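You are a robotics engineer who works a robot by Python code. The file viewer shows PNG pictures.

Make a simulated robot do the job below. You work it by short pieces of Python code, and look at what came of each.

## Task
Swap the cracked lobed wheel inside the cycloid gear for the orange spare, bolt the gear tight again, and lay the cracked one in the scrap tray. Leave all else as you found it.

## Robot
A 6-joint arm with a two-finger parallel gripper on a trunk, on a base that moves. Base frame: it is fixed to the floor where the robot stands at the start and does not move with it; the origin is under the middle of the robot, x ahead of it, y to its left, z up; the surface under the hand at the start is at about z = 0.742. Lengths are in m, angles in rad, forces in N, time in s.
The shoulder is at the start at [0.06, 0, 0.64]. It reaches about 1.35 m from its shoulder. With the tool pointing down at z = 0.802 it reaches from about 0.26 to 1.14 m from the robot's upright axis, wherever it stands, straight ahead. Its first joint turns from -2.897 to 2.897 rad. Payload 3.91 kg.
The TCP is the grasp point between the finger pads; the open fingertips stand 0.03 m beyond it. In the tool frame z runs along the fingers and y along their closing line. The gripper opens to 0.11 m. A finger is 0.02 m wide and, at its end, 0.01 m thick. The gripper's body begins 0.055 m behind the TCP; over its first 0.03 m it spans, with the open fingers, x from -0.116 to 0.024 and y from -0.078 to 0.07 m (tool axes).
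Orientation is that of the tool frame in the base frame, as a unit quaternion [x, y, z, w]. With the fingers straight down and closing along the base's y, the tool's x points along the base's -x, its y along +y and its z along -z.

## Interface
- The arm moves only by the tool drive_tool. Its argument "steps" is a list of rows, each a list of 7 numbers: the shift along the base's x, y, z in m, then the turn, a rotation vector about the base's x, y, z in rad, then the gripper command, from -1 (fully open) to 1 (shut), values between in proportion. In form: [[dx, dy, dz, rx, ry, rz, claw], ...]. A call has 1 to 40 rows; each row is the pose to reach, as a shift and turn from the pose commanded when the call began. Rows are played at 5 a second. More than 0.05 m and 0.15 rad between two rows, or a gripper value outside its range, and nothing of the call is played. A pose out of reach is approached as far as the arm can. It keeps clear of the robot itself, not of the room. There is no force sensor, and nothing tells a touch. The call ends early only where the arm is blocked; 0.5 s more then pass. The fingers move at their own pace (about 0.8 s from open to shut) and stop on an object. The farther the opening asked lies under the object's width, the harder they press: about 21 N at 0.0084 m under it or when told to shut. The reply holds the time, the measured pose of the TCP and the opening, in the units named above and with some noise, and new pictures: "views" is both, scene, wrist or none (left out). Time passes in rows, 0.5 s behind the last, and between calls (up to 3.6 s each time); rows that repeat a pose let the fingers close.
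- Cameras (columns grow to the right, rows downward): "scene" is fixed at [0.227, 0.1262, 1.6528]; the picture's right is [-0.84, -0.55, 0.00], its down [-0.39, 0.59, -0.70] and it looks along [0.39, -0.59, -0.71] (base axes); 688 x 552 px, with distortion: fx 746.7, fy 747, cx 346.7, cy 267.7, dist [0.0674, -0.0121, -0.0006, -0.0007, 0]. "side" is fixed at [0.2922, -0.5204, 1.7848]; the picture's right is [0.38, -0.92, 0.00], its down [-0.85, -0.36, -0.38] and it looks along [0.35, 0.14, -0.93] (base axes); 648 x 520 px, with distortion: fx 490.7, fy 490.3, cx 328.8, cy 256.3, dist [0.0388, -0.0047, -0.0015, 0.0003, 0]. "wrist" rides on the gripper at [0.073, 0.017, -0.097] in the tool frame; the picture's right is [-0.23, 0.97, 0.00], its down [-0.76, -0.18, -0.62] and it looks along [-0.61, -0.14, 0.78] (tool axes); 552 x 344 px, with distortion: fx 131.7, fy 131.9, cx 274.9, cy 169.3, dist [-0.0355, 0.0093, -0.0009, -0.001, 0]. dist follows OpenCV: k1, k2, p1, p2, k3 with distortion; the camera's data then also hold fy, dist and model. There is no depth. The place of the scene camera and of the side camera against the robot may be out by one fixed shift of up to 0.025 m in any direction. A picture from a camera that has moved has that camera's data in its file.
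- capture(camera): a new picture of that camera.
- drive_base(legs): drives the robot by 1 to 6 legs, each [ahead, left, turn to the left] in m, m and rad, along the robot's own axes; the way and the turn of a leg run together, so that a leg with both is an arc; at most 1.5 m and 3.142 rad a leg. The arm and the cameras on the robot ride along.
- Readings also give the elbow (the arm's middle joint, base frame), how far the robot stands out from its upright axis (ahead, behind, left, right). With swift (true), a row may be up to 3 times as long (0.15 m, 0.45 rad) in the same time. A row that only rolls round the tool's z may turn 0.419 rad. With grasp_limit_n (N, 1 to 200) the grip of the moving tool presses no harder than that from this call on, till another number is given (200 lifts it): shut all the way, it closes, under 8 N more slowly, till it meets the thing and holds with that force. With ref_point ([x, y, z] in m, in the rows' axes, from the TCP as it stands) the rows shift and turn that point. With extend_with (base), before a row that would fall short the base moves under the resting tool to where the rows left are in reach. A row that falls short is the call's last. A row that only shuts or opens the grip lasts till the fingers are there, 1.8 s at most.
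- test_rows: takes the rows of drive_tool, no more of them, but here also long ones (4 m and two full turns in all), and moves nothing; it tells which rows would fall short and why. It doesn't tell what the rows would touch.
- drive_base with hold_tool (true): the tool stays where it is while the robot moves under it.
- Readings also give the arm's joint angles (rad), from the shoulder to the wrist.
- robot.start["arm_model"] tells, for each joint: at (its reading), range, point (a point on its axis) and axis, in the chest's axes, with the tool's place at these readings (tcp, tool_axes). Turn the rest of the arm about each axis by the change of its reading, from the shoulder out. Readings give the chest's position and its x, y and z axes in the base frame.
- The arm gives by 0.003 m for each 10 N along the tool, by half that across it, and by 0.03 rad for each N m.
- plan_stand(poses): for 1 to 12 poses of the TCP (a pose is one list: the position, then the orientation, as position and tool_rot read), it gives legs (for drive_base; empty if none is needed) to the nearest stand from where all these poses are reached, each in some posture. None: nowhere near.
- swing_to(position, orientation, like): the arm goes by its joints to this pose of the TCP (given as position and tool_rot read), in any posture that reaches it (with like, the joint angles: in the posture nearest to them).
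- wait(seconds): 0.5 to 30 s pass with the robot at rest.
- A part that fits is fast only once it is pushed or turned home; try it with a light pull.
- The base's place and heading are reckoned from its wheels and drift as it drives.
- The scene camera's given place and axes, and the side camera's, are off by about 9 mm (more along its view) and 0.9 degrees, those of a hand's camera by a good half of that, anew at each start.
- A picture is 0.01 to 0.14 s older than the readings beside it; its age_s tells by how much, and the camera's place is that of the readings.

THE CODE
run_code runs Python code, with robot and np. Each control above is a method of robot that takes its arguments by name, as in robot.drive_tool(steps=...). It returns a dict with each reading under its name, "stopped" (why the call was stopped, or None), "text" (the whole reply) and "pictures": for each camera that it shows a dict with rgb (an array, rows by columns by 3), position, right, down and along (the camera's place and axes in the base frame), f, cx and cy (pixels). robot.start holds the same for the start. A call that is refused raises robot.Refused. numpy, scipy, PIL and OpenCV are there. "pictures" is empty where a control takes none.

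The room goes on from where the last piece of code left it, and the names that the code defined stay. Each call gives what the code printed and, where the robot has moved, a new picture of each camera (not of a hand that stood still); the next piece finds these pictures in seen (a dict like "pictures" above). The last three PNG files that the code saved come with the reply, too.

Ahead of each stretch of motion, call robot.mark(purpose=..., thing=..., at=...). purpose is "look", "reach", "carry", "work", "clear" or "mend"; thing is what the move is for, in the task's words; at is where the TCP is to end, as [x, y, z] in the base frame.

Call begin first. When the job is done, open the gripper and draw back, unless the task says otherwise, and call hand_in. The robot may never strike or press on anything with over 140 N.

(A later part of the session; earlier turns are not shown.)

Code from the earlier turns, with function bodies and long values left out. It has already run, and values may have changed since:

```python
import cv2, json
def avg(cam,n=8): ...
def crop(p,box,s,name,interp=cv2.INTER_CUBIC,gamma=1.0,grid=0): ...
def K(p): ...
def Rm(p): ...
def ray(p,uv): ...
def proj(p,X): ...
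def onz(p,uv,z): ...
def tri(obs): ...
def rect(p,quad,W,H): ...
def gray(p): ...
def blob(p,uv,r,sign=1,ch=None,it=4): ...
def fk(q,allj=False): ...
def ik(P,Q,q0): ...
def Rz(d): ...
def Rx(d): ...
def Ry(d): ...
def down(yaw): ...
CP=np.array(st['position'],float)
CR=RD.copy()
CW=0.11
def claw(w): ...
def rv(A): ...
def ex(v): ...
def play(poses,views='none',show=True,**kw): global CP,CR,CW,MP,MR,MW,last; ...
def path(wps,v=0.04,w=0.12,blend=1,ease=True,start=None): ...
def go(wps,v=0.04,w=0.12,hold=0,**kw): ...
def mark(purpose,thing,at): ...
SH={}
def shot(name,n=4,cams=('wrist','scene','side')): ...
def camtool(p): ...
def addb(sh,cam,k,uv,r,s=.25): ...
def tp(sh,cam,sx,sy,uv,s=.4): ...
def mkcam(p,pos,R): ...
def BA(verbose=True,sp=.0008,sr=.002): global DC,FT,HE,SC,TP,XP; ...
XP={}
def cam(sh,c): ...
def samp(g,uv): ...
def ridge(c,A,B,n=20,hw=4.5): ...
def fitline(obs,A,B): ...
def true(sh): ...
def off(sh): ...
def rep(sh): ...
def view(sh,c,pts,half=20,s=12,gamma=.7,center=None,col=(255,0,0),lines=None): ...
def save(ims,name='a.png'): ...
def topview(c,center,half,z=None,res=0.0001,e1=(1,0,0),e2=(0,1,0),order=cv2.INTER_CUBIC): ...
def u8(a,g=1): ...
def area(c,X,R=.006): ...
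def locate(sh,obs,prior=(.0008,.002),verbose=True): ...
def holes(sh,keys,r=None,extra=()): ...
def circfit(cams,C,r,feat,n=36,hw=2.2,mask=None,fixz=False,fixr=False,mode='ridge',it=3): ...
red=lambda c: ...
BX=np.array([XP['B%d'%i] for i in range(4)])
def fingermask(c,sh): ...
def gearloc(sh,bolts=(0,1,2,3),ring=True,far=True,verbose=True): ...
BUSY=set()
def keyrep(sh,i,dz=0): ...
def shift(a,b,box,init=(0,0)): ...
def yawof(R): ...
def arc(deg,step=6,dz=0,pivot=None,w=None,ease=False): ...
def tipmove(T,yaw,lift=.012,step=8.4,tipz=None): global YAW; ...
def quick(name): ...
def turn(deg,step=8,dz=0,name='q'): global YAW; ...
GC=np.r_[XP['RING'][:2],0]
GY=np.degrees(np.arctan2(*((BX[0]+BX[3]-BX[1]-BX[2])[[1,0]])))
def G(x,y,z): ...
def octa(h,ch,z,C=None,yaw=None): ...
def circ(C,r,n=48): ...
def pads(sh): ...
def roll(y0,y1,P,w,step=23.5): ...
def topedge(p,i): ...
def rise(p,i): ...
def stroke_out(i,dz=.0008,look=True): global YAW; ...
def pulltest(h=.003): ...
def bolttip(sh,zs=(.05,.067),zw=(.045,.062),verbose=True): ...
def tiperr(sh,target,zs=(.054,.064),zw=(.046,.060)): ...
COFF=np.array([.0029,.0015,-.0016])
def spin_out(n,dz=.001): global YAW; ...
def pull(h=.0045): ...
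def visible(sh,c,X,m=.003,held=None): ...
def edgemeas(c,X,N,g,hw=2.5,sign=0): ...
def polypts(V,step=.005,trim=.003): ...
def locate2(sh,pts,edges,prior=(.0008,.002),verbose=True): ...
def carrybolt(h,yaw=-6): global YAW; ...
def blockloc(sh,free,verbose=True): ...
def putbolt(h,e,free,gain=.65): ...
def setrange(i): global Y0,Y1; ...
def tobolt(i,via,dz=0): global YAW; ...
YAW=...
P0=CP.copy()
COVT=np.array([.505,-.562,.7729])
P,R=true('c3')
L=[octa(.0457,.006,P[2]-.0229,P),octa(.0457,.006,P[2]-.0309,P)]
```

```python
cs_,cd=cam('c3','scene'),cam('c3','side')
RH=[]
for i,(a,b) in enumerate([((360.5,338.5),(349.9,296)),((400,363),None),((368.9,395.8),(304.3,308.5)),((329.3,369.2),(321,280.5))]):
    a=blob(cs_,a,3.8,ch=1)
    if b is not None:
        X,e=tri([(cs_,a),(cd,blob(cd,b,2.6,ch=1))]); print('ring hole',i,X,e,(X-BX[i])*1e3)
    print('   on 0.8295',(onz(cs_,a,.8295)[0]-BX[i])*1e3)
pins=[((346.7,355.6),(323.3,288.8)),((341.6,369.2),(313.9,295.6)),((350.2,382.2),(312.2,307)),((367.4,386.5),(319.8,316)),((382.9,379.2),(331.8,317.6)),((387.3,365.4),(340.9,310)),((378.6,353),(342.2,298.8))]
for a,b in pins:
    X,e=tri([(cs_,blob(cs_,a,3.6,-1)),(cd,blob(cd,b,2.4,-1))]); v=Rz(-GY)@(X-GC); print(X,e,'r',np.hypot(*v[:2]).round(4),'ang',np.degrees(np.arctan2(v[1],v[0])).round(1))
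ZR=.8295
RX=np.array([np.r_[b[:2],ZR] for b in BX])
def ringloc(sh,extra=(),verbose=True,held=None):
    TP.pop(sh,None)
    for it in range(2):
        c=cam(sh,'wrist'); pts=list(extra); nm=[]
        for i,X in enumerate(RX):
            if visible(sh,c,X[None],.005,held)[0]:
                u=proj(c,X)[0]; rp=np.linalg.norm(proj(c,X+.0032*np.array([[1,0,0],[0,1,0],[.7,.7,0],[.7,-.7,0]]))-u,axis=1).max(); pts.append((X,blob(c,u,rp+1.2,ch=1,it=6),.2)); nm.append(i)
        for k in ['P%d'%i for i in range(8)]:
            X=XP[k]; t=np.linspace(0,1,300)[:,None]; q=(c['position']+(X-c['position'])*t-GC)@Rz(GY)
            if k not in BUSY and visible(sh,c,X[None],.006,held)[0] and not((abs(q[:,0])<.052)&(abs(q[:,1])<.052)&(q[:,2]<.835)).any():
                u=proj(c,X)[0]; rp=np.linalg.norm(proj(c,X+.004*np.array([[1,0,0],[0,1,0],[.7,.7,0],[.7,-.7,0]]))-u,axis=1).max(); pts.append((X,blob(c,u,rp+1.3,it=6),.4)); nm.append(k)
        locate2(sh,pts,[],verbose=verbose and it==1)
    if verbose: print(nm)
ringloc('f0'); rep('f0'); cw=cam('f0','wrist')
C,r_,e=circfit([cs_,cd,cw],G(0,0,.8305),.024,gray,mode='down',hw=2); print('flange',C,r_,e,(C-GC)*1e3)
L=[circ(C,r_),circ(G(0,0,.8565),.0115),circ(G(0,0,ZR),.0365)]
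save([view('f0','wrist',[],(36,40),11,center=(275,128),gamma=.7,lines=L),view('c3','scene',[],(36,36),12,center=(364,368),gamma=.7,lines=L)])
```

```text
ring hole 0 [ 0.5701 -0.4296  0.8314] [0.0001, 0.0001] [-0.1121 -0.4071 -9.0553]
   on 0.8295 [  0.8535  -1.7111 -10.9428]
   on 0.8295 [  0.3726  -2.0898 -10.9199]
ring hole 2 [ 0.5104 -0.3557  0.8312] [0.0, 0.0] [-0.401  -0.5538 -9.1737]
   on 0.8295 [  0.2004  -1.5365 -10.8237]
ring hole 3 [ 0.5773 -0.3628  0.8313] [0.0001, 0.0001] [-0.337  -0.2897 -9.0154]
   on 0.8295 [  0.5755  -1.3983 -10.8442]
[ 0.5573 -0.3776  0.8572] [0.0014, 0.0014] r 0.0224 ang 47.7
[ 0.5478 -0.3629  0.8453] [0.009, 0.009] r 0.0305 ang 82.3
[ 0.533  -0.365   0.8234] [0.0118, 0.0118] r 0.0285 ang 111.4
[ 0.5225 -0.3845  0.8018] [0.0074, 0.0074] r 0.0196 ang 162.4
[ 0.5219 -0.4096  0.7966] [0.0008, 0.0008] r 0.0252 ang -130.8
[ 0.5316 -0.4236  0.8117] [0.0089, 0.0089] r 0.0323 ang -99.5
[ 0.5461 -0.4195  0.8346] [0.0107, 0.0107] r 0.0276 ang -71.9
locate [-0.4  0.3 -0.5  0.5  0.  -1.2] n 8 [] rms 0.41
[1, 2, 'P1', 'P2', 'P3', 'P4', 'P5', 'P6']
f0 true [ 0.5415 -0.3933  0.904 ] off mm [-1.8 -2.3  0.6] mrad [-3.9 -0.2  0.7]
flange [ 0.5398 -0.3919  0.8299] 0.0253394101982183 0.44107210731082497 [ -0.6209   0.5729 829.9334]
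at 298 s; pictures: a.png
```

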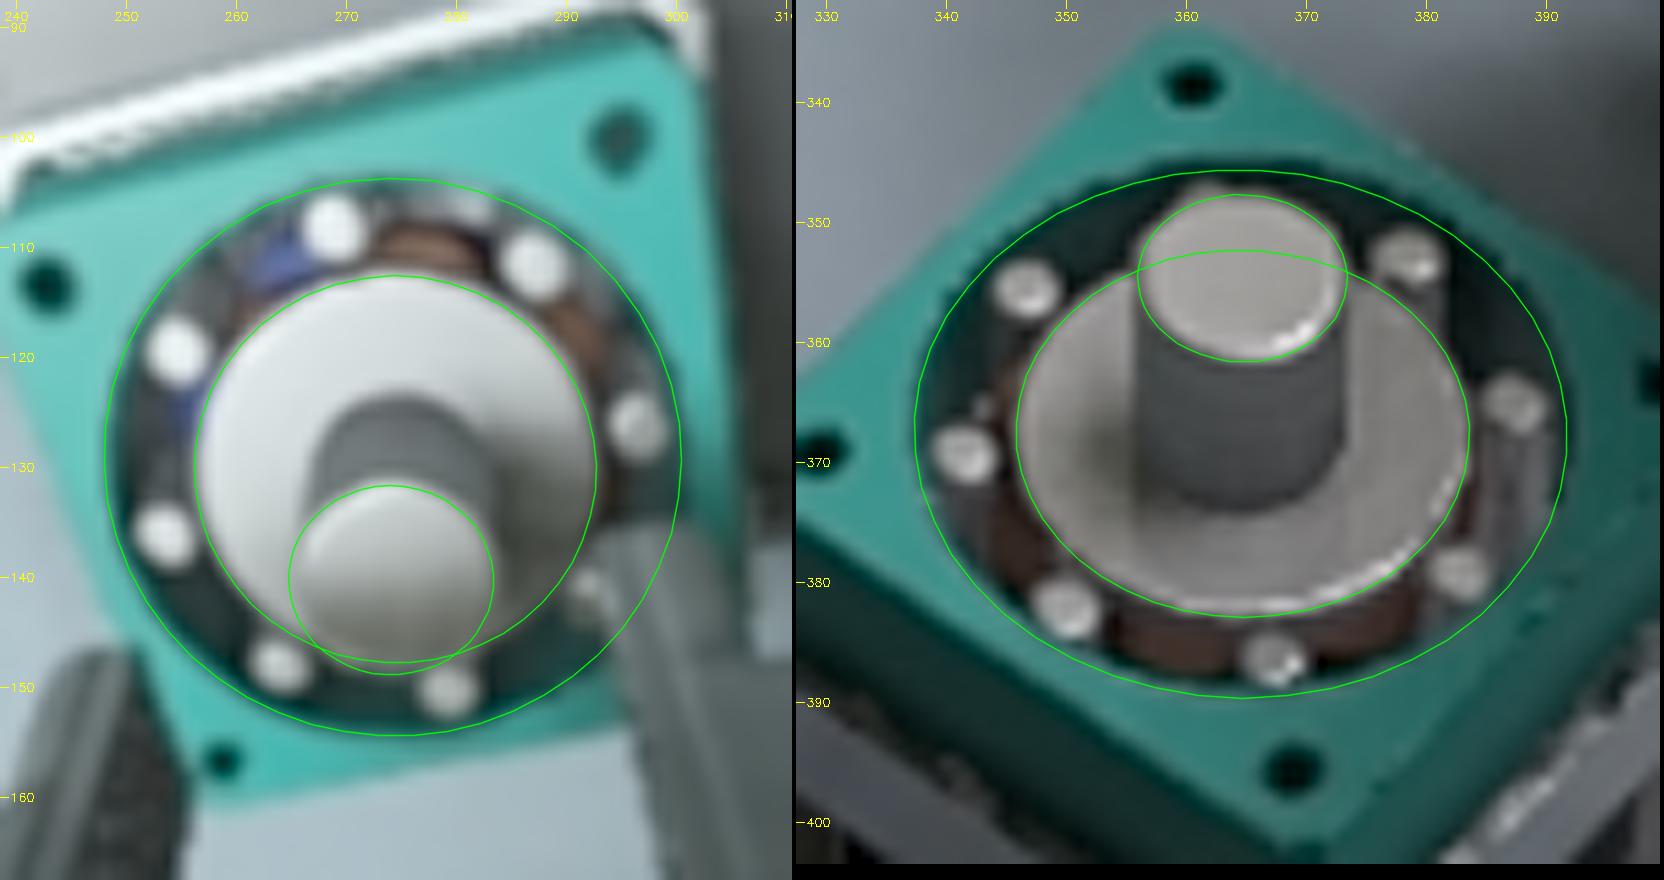

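```python
ZR=.8313; RX=np.array([np.r_[b[:2]+[-.0003,-.0004],ZR] for b in BX])
sp=[(346.7,355.6),(341.6,369.2),(350.2,382.2),(367.4,386.5),(382.9,379.2),(387.3,365.4),(378.6,353)]; dp=[(334.9,290),(323.3,288.8),(313.9,295.6),(312.2,307),(319.8,316),(331.8,317.6),(340.9,310)]
for a,b in zip(sp,dp):
    X,e=tri([(cs_,blob(cs_,a,3.6,-1)),(cd,blob(cd,b,2.4,-1))]); v=Rz(-GY)@(X-GC); print(X,e,'r',np.hypot(*v[:2]).round(4),'ang',np.degrees(np.arctan2(v[1],v[0])).round(1))
ringloc('f0'); rep('f0')
tg=G(0,0,.8375+.0298); e=true('f0')[0]-tg; print(e)
mark('reach','output flange of the gear',tg)
go([(tg+COFF+[-.0003,.0004,.012],CR,.036,.015),(tg+COFF+[-.0003,.0004,0],CR,.032,.008)])
d=shot('f1',3,('wrist','scene')); ringloc('f1'); rep('f1'); print((true('f1')[0]+true('f1')[1][:,2]*.02-GC)*1e3)
save([view('f1','wrist',[],(40,40),10,center=(275,140),gamma=.7)])
```

```text
[ 0.5711 -0.3964  0.8281] [0.0002, 0.0002] r 0.031 ang -1.0
[ 0.5645 -0.3734  0.8281] [0.0002, 0.0002] r 0.0307 ang 44.7
[ 0.5436 -0.362   0.8277] [0.0002, 0.0002] r 0.0306 ang 90.4
[ 0.5202 -0.3684  0.8281] [0.0003, 0.0003] r 0.0314 ang 136.3
[ 0.5094 -0.3895  0.8282] [0.0005, 0.0005] r 0.0312 ang -179.1
[ 0.516  -0.4128  0.8272] [0.0006, 0.0006] r 0.0318 ang -133.9
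[ 0.5371 -0.4237  0.8272] [0.0004, 0.0004] r 0.0314 ang -89.7
locate [-0.5 -0.1  0.3  0.   0.2 -1.4] n 8 [] rms 0.35
[1, 2, 'P1', 'P2', 'P3', 'P4', 'P5', 'P6']
f0 true [ 0.5414 -0.3937  0.9048] off mm [-1.9 -2.8  1.4] mrad [-4.3 -0.   0.4]
[ 0.001  -0.0013  0.0375]
t 299.9 pos [ 0.5417 -0.3901  0.8676] err mm [-1.3  0.4  1.9] rot mrad [0. 4. 2.] w 0.0324 q [0.682, 0.073, 0.0, 1.862, -0.002, 1.204, -0.572]
locate [-0.4 -0.8 -0.   0.  -0.6 -1. ] n 7 [] rms 0.39
[1, 2, 'P1', 'P2', 'P3', 'P4', 'P5']
f1 true [ 0.5403 -0.3917  0.8677] off mm [-2.8 -1.2  2. ] mrad [-1.   3.6  0.4]
[ -0.2229   0.7139 847.7011]
at 300 s; pictures: scene, wrist, side, a.png
```

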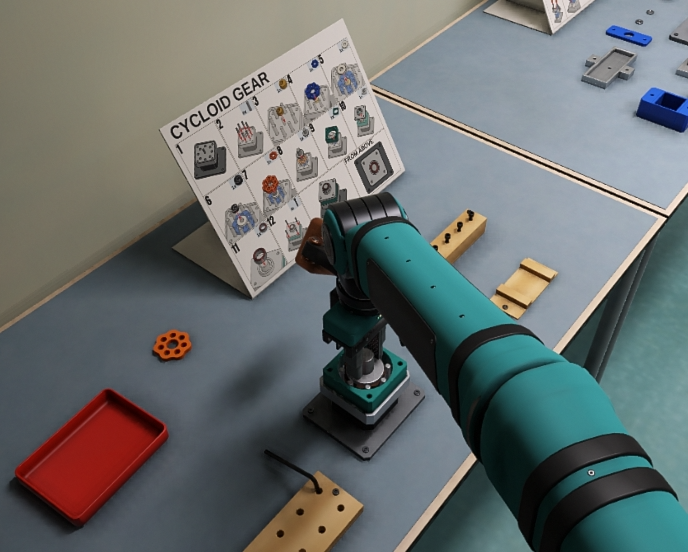

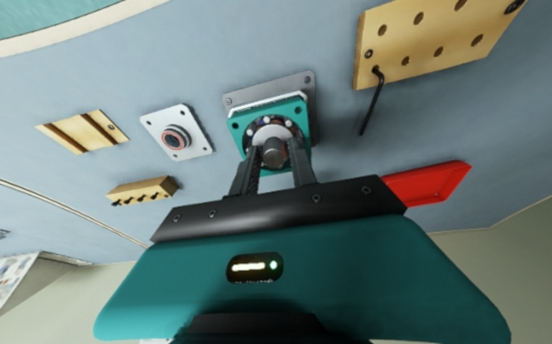

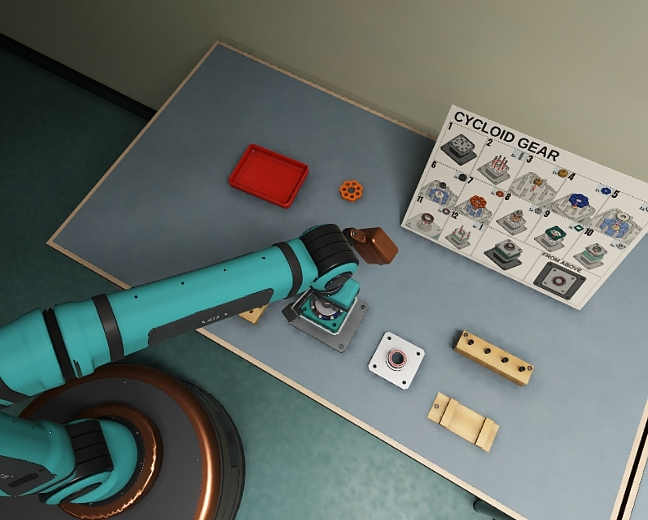

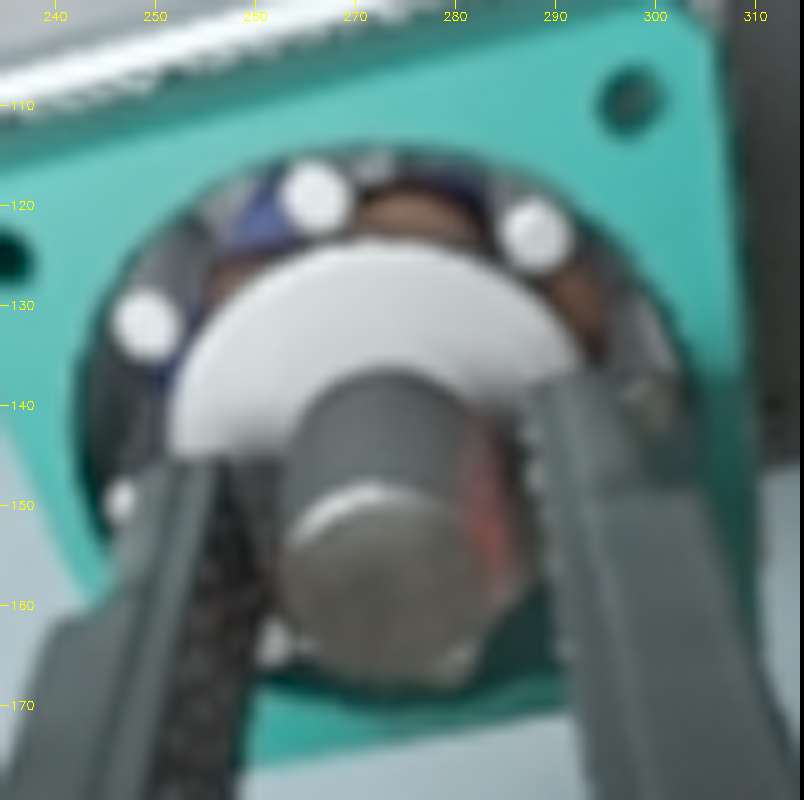

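```python
P0=CP+[0,-.0004,0]
play([(P0,CR,.028),(P0,CR,.008),(P0,CR,.008)])
d=shot('f2',4); ringloc('f2'); rep('f2'); FLPICK=(CP.copy(),CR.copy())
mark('carry','output flange of the gear',[.64,-.56,.80])
go([(P0+[0,0,.012],CR,.008,.003),(P0+[0,0,.042],CR,.008,.008)])
d=shot('f3',8); ringloc('f3',held=(.026,.03,.06)); rep('f3')
save([view('f3','wrist',[],(45,45),9,center=(275,135),gamma=.7),view('f3','scene',[],(42,45),9,center=(364,365),gamma=.6)])
```

```text
t 301.1 pos [ 0.5418 -0.3906  0.8673] err mm [-1.2  0.3  1.6] rot mrad [2. 6. 2.] w 0.0234 q [0.682, 0.075, 0.0, 1.861, -0.002, 1.206, -0.572]
locate [-0.  -0.3 -0.2  0.2 -0.4 -1.4] n 7 [] rms 0.41
[1, 2, 'P1', 'P2', 'P3', 'P4', 'P5']
f2 true [ 0.5403 -0.3923  0.8675] off mm [-2.7 -1.3  1.8] mrad [0.6 4.8 0.8]
t 303.3 pos [ 0.5417 -0.3916  0.9095] err mm [-1.3 -0.7  1.8] rot mrad [2. 6. 2.] w 0.0234 q [0.682, 0.058, 0.0, 1.803, -0.002, 1.281, -0.574]
locate [-0.8 -0.1 -0.6  0.1  0.3  0.3] n 9 [] rms 0.43
[1, 2, 'P1', 'P2', 'P3', 'P4', 'P5', 'P6', 'P7']
f3 true [ 0.5398 -0.3923  0.9095] off mm [-3.2 -1.3  1.8] mrad [0.8 3.7 0.9]
at 303 s; pictures: scene, wrist, side, a.png
```

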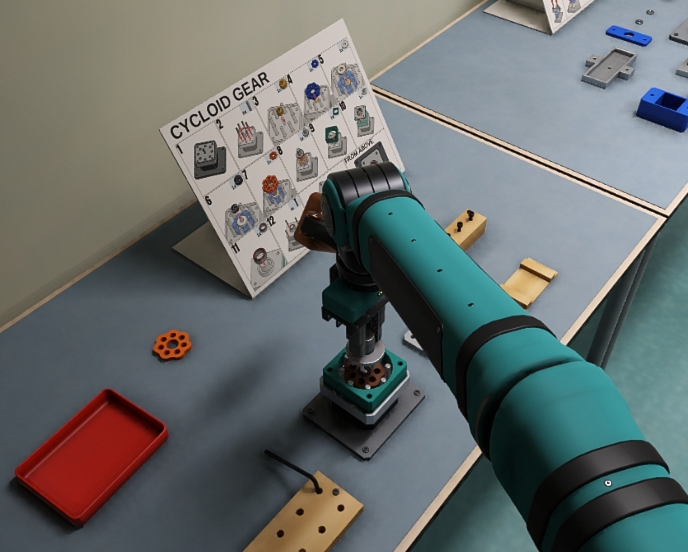

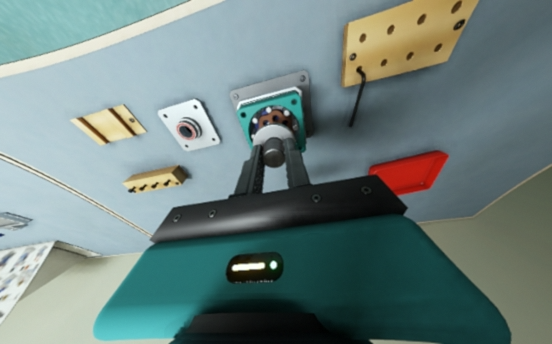

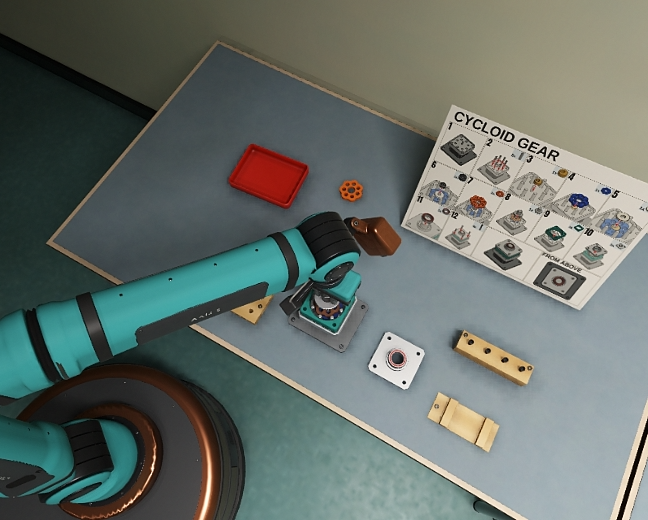

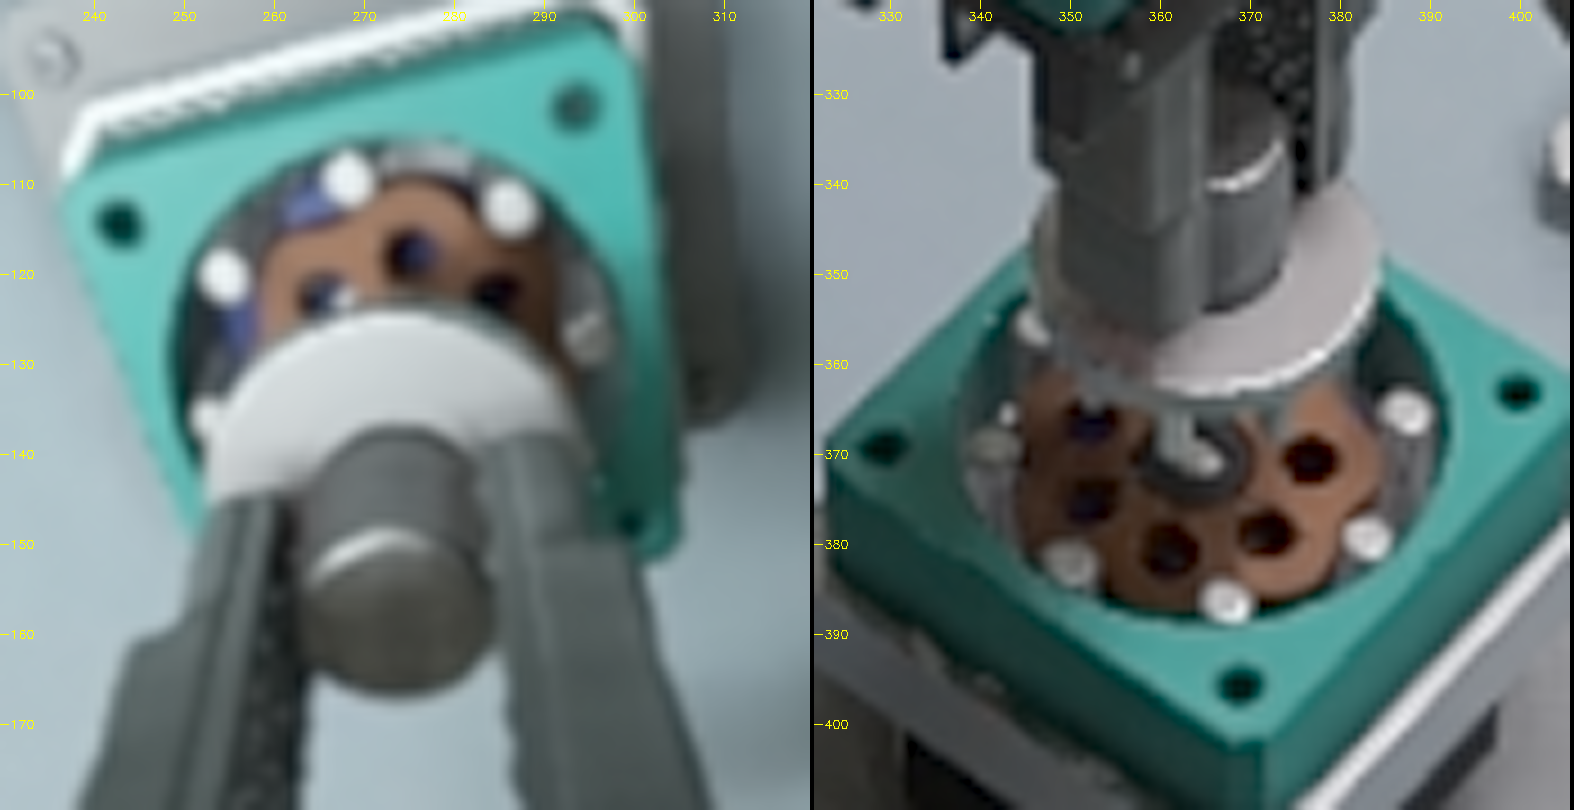

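```python
FLT=np.array([.635,-.555,.7425+.024+.0375])
go([(CP+[.02,-.05,.005],CR,.008,.03),(FLT+COFF+[-.01,.03,.09],CR,.008),(FLT+COFF+[0,0,.035],CR,.008,.03),(FLT+COFF+[0,0,.010],CR,.008,.012)])
d=shot('f4',10); rep('f4'); P,R=true('f4')
L=[circ(P-[0,0,.0375],.0253)]
save([view('f4','scene',[P],(30,34),13,center=proj(SC,P-[0,0,.04])[0],gamma=.6,lines=L),view('f4','scene',[],(34,34),13,center=(364,370),gamma=.6)])
save([view('f4','side',[],(28,28),16,center=(327,302),gamma=.6)],'b.png')
```

```text
t 305.8 pos [ 0.6371 -0.5562  0.8131] err mm [-0.8 -2.7  0.7] rot mrad [2. 6. 2.] w 0.0234 q [0.766, 0.387, 0.0, 1.539, -0.002, 1.215, -0.658]
f4 true [ 0.6352 -0.555   0.8134] off mm [-2.7 -1.5  1. ] mrad [0.7 4.8 1. ]
at 306 s; pictures: scene, wrist, side, a.png, b.png
```

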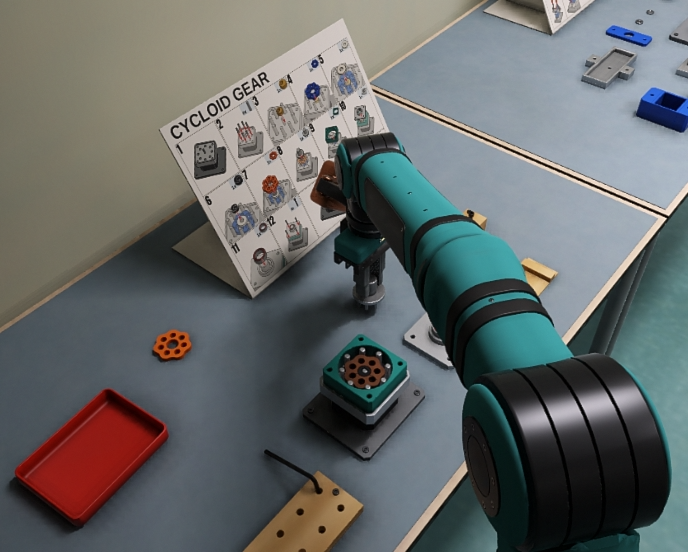

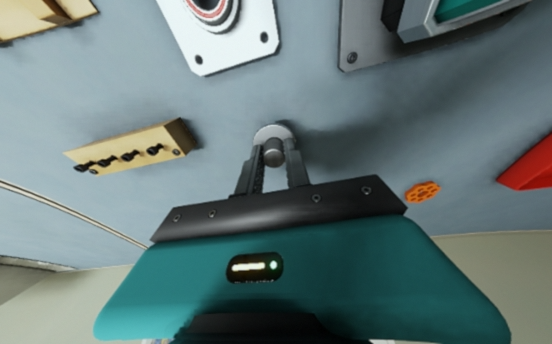

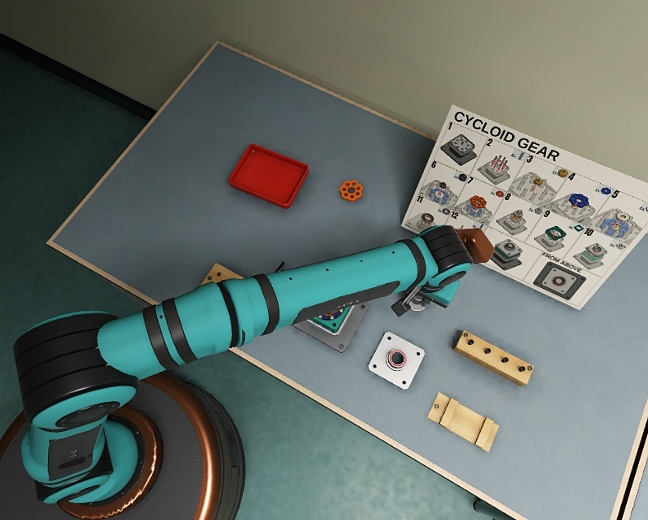

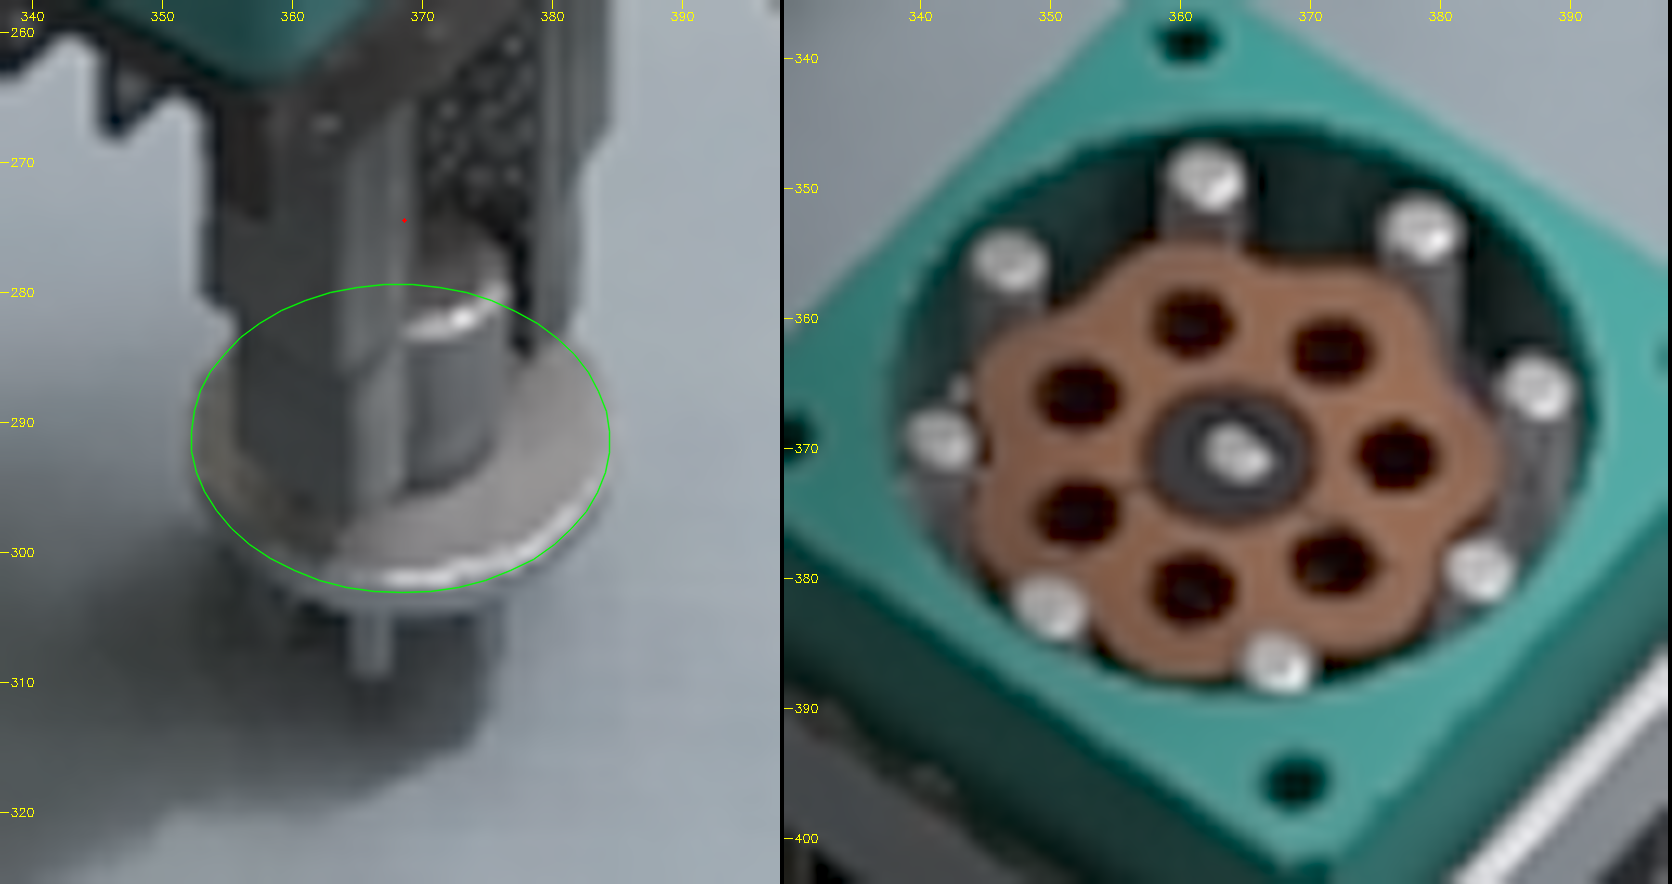

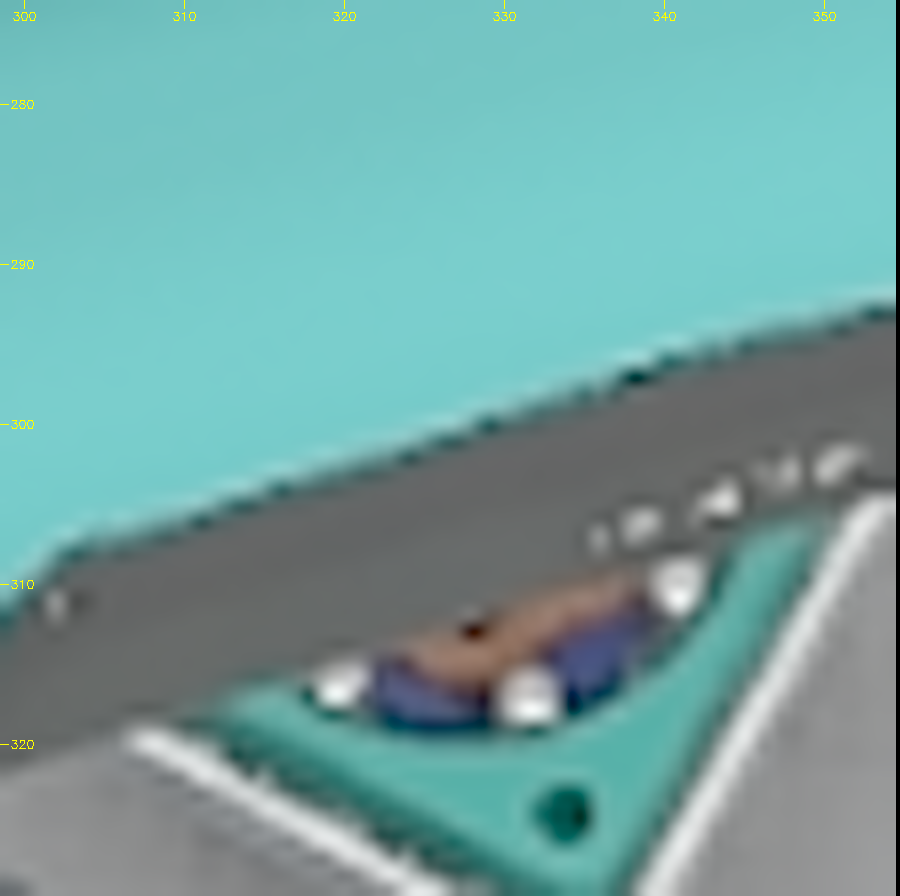

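```python
go([(CP+[0,0,-.0123],CR,.008,.004)])
d=shot('f5',3,('wrist','scene')); rep('f5'); FLPARK=(CP.copy(),CR.copy())
mark('clear','output flange of the gear',CP+[0,0,.04])
play([(CP,CR,.028),(CP,CR,.034)])
d=shot('f6',3,('wrist','scene')); rep('f6')
mark('reach','green ring of the gear',G(0,0,.85))
go([(CP+[0,0,.035],CR,.04,.012),([.61,-.52,.885],CR,.07),(G(0,-.02,.905)+COFF,CR,.104),(G(0,0,.885)+COFF,CR,.104,.015)],hold=1)
d=shot('r0',10); ringloc('r0'); rep('r0')
save([view('r0','wrist',[],(55,50),11,center=(275,135),gamma=.7),view('r0','scene',[],(26,30),12,center=(368,295),gamma=.7)])
```

```text
t 306.9 pos [ 0.6368 -0.5534  0.8039] err mm [-1.1  0.1  3.8] rot mrad [-2.  4.  2.] w 0.0234 q [0.766, 0.391, 0.0, 1.553, -0.003, 1.192, -0.656]
f5 true [ 0.6347 -0.5545  0.8048] off mm [-3.2 -1.   4.7] mrad [-3.2  2.5  0.8]
t 308.1 pos [ 0.6363 -0.5553  0.7998] err mm [-1.6 -1.8 -0.3] rot mrad [ 6. -2.  2.] w 0.0343 q [0.768, 0.394, 0.0, 1.557, 0.005, 1.189, -0.663]
f6 true [ 0.6357 -0.5547  0.8003] off mm [-2.2 -1.2  0.2] mrad [ 5.1 -1.4  0.7]
t 310.7 pos [ 0.5404 -0.3936  0.8859] err mm [-2.9 -2.7  2.5] rot mrad [-0. -2.  0.] w 0.1035 q [0.688, 0.065, 0.0, 1.84, 0.002, 1.232, -0.581]
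locate [-0.5 -0.  -0.3 -0.8  0.4 -0.6] n 10 [] rms 0.65
[0, 1, 2, 3, 'P1', 'P2', 'P3', 'P4', 'P5', 'P6']
r0 true [ 0.5383 -0.3932  0.886 ] off mm [-5.1 -2.3  2.6] mrad [ 0.1 -2.8  1.4]
at 311 s; pictures: scene, wrist, side, a.png
```

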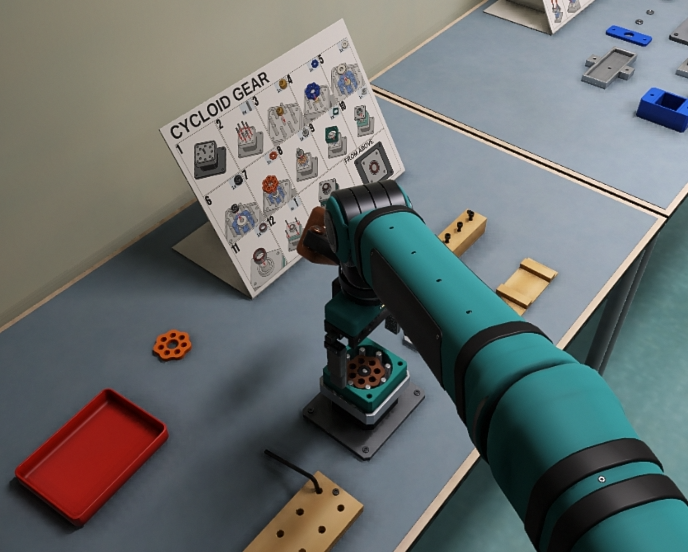

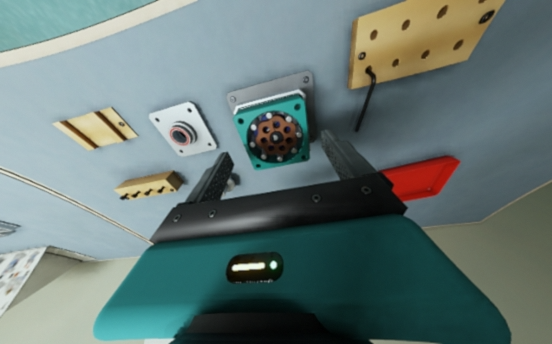

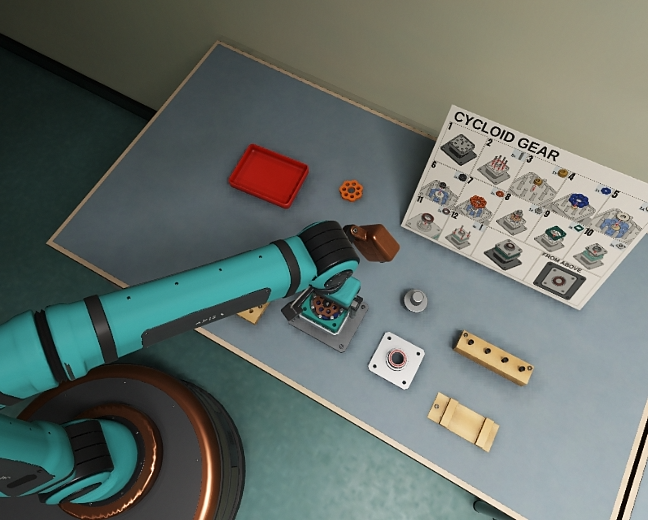

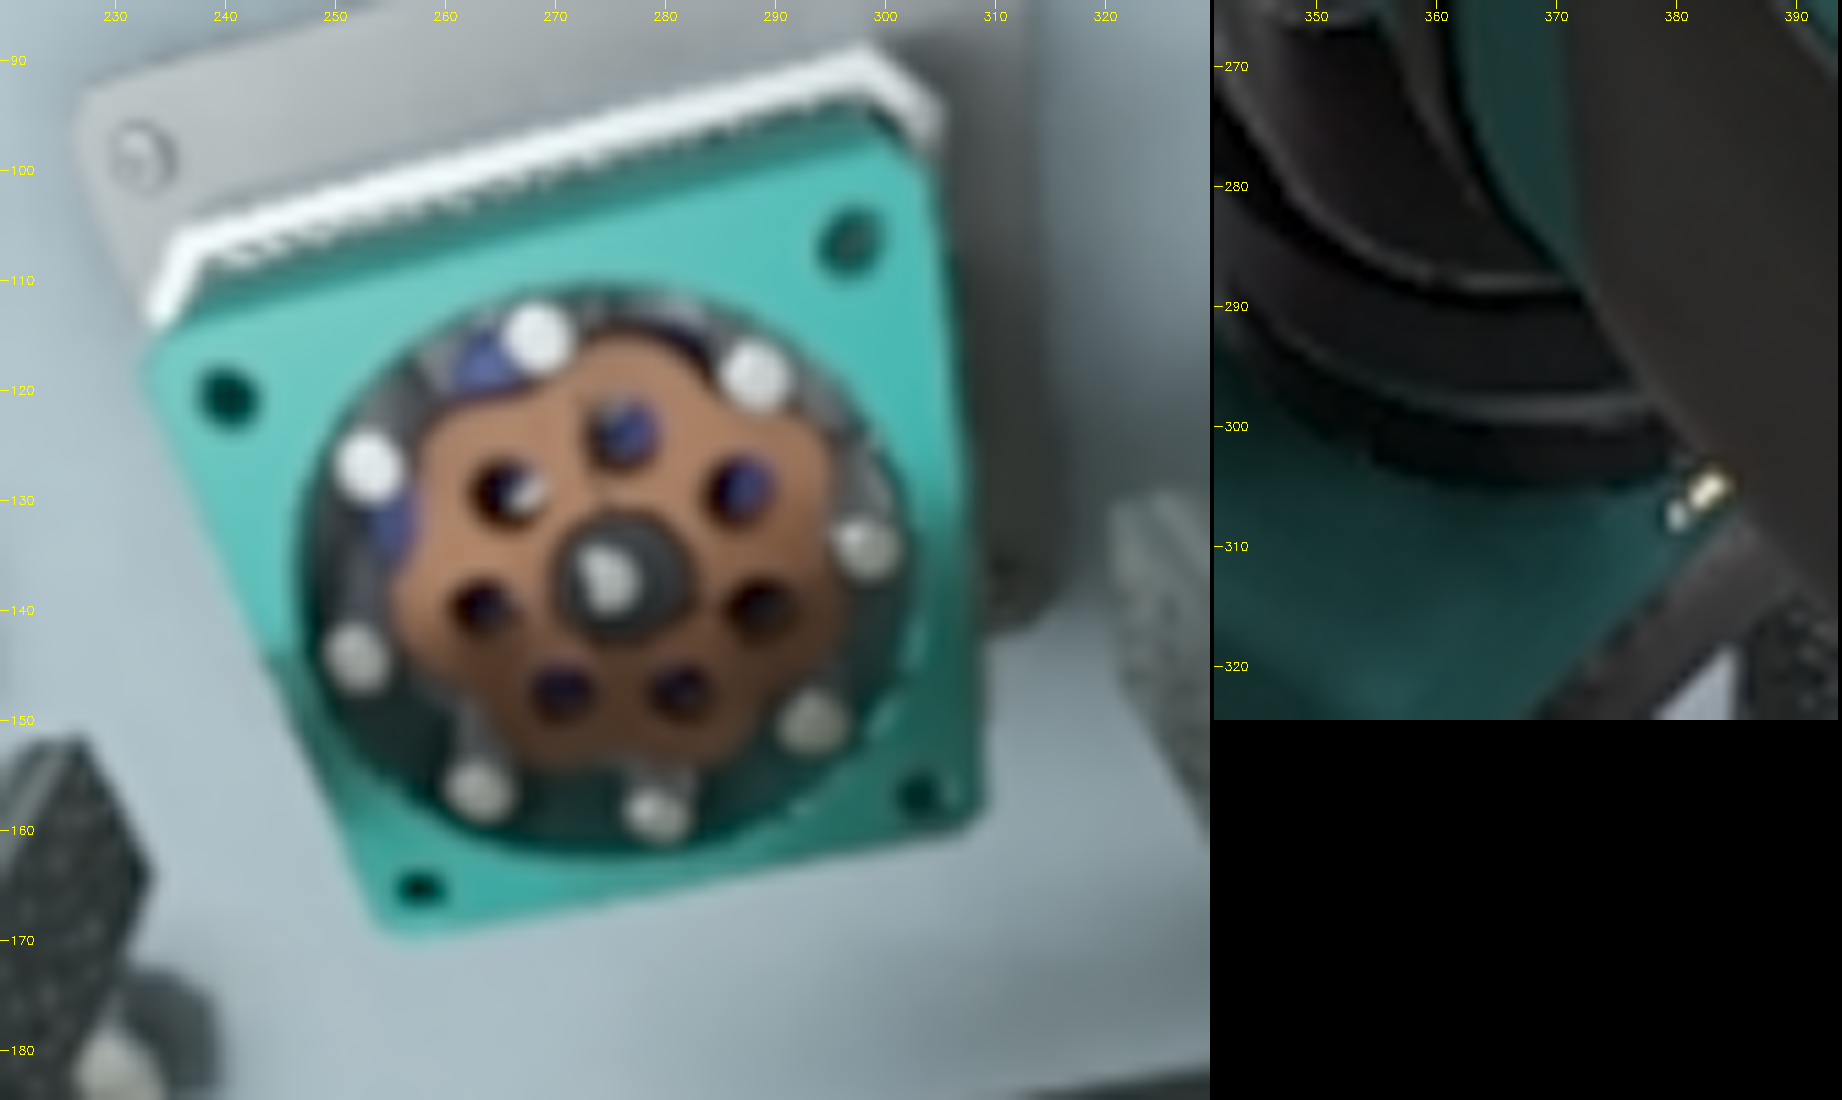

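```python
cs_=cam('f4','scene'); cw=cam('r0','wrist')
sh_=[(360.9,360.3),(371.7,362.5),(376.6,370.6),(371.9,378.8),(361,380.9),(352.3,375),(352.2,366)]
uS=np.array([blob(cs_,u,4.3,ch=0) for u in sh_])
def fit7(X):
    c=X.mean(0); v=X-c; ang=np.arctan2(v[:,1],v[:,0]); ph=np.angle(np.exp(7j*ang).sum())/7; return c,np.hypot(v[:,0],v[:,1]).mean(),np.degrees(ph),np.hypot(v[:,0],v[:,1]).std()
best=None
for z in np.arange(.819,.827,.001):
    X=onz(cs_,uS,z); u=proj(cw,X); m=np.array([blob(cw,a,4.2,ch=0) for a in u]); print(round(z,4),(m-u).mean(0),np.sqrt(((m-u)**2).mean()).round(2))
XW=np.array([tri([(cs_,a),(cw,b)])[0] for a,b in zip(uS,m)]); print(XW)
ZW=XW[:,2].mean(); c,r7,ph,sd=fit7(onz(cs_,uS,ZW)); print('wheel',c,r7,ph,sd,'ecc',(Rz(-GY)@(c-GC))[:2]*1e3)
# pins in the two views
PIN=np.array([G(.0311*np.cos(a),.0311*np.sin(a),.8278) for a in np.radians(np.arange(8)*45)])
for i,X in enumerate(PIN):
    a=blob(cs_,proj(cs_,X)[0],3.5,-1,ch=2); b=blob(cw,proj(cw,X)[0],4.2,-1,ch=2); Y,e=tri([(cs_,a),(cw,b)]); print(i,((Y-X)*1e3).round(1),e)
c0s,c0d=cam('s0','scene'),cam('s0','side')
ss=[(172.6,334.6),(181.4,337),(183.5,344.2),(176.7,351.1),(166.6,352.2),(160.5,346.7),(163.2,338.8)]
uS2=np.array([blob(c0s,u,3.9,ch=0) for u in ss])
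for z in (.748,.750,.752):
    X=onz(c0s,uS2,z); u=proj(c0d,X); m=np.array([blob(c0d,a,2.5,ch=0) for a in u]); print(z,(m-u).mean(0))
XS=np.array([tri([(c0s,a),(c0d,b)])[0] for a,b in zip(uS2,m)]); ZS=XS[:,2].mean(); print('spare',fit7(onz(c0s,uS2,ZS)))
a=u8(topview(cs_,np.r_[GC[:2],ZW],.04,e1=Rz(GY)[:,0],e2=Rz(GY)[:,1]),.7); b=u8(topview(c0s,np.r_[XS.mean(0)[:2],ZS],.04),.8)
for im in (a,b):
    for r in (250,280,310): cv2.circle(im,(400,400),r,(0,255,0),1)
save([a,b])
```

```text
0.819 [ 1.5649 -0.2833] 1.2
0.82 [ 1.2271 -0.1986] 0.96
0.821 [ 0.885  -0.1127] 0.72
0.822 [ 0.5373 -0.0274] 0.5
0.823 [0.1862 0.0607] 0.34
0.824 [-0.1705  0.1474] 0.33
0.825 [-0.5308  0.2382] 0.5
0.826 [-0.8959  0.3296] 0.73
0.827 [-1.2669  0.4188] 0.99
[[ 0.5529 -0.403   0.8236]
 [ 0.5394 -0.4083  0.8232]
 [ 0.5261 -0.4008  0.8223]
 [ 0.5242 -0.3851  0.8236]
 [ 0.5348 -0.3743  0.8236]
 [ 0.5498 -0.3755  0.8245]
 [ 0.5579 -0.3887  0.8235]]
wheel [ 0.5407 -0.3908  0.8235] 0.017394205621041593 6.652405445561729 0.00011799566334196133 ecc [0.0585 1.6754]
0 [ 0.1 -0.9 -0.1] [0.0001, 0.0001]
1 [-0.1 -0.5  0.3] [0.0, 0.0]
2 [-0.4 -0.2 -0. ] [0.0002, 0.0002]
3 [-0.5 -0.  -0.3] [0.0003, 0.0003]
4 [-0.5 -0.4  0.3] [0.0, 0.0]
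5 [-0.3  0.1  0.9] [0.0001, 0.0001]
6 [ 0.  -0.3 -0.2] [0.0002, 0.0002]
7 [-0.2 -0.5  0. ] [0.0, 0.0]
0.748 [-0.647  0.064]
0.75 [-0.058   0.1553]
0.752 [0.5332 0.2469]
spare (array([ 0.8406, -0.3236,  0.75  ]), np.float64(0.01735661687215332), np.float64(1.9201697246481684), np.float64(7.502878612794972e-05))
at 311 s; pictures: a.png
```

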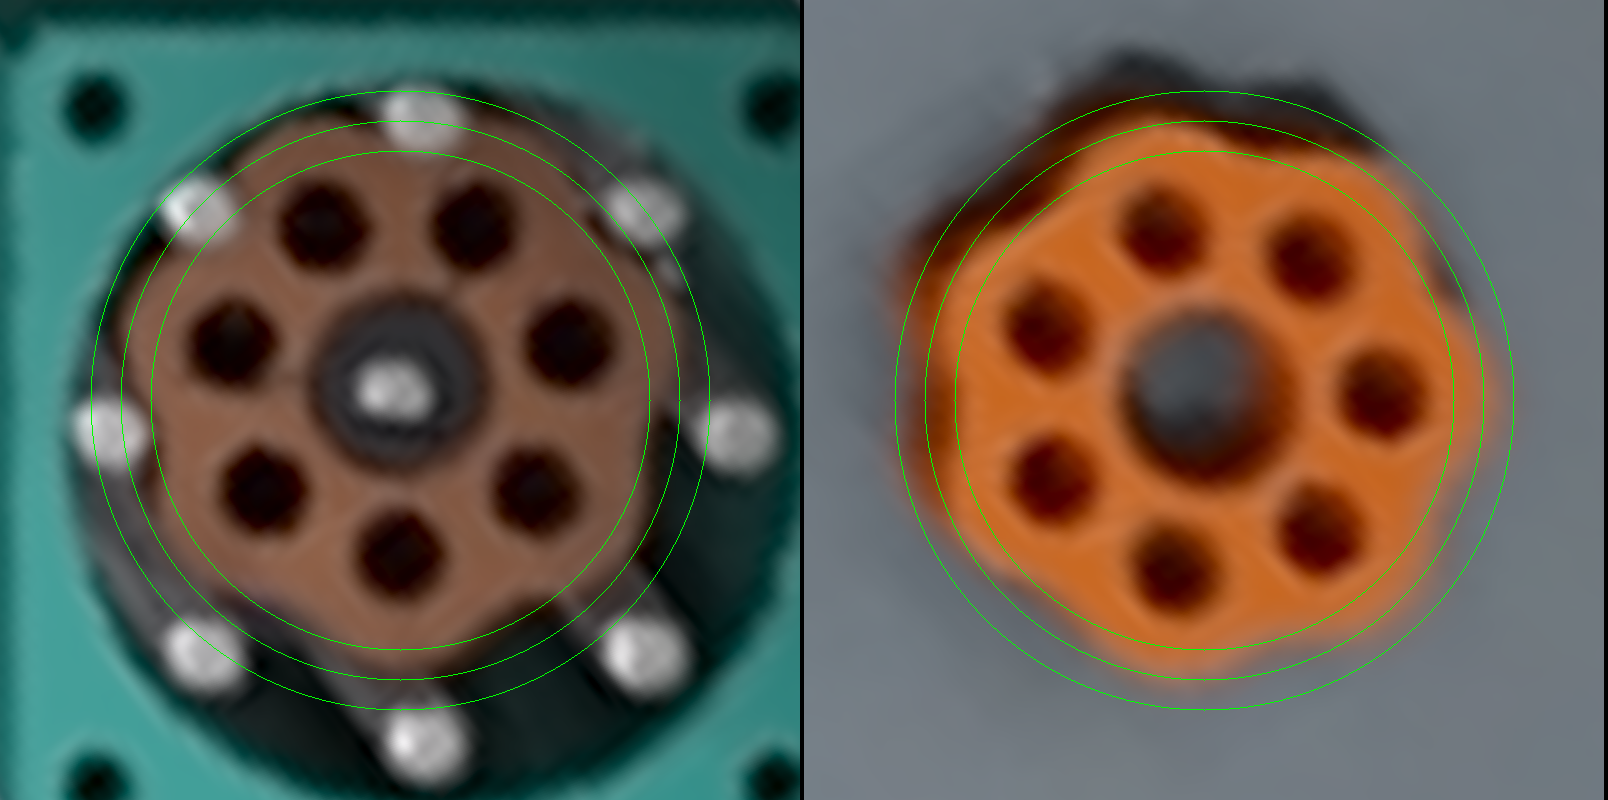

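```python
import inspect
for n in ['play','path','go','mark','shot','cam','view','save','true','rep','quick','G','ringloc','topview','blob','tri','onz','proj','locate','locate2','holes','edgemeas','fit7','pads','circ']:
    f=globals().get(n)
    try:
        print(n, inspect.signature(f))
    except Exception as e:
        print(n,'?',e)
print(CP,CW,YAW,MP,MW,COFF)
print(list(SH.keys())[-12:])
print(XP)
print(PIN)
print(RX)
```

```text
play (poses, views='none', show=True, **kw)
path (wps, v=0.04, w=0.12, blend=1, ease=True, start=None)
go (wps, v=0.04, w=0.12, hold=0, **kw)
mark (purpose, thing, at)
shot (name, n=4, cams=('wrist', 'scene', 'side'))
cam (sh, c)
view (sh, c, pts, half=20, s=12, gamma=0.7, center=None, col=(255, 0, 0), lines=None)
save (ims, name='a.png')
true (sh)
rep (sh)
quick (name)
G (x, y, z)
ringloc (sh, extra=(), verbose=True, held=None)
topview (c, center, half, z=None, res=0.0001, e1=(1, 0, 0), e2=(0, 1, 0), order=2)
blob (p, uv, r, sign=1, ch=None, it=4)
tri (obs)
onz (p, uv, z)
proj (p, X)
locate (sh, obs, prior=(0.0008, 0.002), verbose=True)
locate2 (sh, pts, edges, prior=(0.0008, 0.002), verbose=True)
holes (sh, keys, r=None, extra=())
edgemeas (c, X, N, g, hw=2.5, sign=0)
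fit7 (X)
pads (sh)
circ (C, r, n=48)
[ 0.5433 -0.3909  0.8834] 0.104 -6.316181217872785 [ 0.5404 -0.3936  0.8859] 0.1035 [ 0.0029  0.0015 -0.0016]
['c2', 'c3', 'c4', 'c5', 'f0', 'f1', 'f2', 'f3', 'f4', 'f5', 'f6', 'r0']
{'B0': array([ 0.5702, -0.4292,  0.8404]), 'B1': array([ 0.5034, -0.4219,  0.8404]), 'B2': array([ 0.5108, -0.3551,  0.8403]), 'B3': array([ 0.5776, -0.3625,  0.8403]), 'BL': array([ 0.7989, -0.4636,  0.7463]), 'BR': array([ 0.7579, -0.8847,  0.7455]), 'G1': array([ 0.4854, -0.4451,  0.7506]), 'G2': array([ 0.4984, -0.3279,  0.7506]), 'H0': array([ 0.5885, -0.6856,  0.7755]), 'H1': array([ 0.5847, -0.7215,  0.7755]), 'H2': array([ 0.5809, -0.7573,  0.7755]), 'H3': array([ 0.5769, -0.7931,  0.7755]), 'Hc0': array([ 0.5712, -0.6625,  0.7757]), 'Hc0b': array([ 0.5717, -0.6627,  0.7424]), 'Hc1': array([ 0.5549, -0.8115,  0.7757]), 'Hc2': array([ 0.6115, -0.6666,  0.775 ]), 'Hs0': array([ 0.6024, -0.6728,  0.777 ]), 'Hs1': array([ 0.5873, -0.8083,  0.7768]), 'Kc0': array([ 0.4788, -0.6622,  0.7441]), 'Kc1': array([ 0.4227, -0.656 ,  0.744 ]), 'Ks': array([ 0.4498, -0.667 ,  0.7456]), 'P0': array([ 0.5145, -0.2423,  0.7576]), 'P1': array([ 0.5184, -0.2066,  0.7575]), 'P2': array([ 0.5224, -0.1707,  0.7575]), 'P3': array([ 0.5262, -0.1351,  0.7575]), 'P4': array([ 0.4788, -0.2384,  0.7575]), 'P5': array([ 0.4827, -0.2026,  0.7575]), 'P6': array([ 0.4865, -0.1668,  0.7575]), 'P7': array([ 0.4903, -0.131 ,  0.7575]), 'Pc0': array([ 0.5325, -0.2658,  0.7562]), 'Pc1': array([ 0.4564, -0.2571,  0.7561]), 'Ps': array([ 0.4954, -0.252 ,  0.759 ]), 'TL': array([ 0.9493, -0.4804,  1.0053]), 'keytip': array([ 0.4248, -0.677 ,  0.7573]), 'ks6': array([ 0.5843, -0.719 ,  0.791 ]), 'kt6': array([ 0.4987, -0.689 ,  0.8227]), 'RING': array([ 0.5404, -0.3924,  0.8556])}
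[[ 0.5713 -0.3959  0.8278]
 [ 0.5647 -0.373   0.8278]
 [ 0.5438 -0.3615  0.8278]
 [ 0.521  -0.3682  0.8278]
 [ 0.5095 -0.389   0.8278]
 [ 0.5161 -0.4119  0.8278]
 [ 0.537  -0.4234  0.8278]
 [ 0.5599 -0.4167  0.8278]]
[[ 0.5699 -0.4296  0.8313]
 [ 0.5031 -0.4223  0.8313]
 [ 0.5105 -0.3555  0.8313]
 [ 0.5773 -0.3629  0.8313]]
at 311 s; pictures: none, as the robot has not moved
```

```python
from PIL import Image
sh=SH['r0']
print(sh.keys() if hasattr(sh,'keys') else type(sh))
c=cam(sh,'scene'); print(c.keys())
for k in ['scene','side','wrist']:
    c=cam(sh,k)
    im=Image.fromarray(u8(c['rgb']) if c['rgb'].dtype!=np.uint8 else c['rgb'])
    im=im.resize((im.width*2,im.height*2),Image.LANCZOS)
    im.save(k+'.png')
print(true(sh))
```

```text
dict_keys(['t', 'CP', 'CR', 'CW', 'MP', 'MR', 'MW', 'q', 'wrist', 'scene', 'side'])
Traceback (most recent call last):
  File "code84", line 4, in <module>
    c=cam(sh,'scene'); print(c.keys())
  File "code14", line 5, in cam
    d=SH[sh]
      ~~^^^^
TypeError: unhashable type: 'dict'
at 311 s; pictures: none, as the robot has not moved
```

```python
sh='r0'
c=cam(sh,'scene'); print(c.keys())
for k in ['scene','side','wrist']:
    c=cam(sh,k)
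    a=c['rgb']
    im=Image.fromarray(np.clip(a,0,255).astype(np.uint8))
    im=im.resize((im.width*2,im.height*2),Image.LANCZOS)
    im.save(k+'.png')
print(true(sh))
```

```text
dict_keys(['position', 'right', 'down', 'along', 'f', 'cx', 'cy', 'fy', 'dist', 'model', 'age_s', 'rgb'])
(array([ 0.5383, -0.3932,  0.886 ]), array([[-0.9941,  0.1086,  0.0028],
       [ 0.1086,  0.9941,  0.0001],
       [-0.0028,  0.0004, -1.    ]]))
at 311 s; pictures: scene.png, side.png, wrist.png
```

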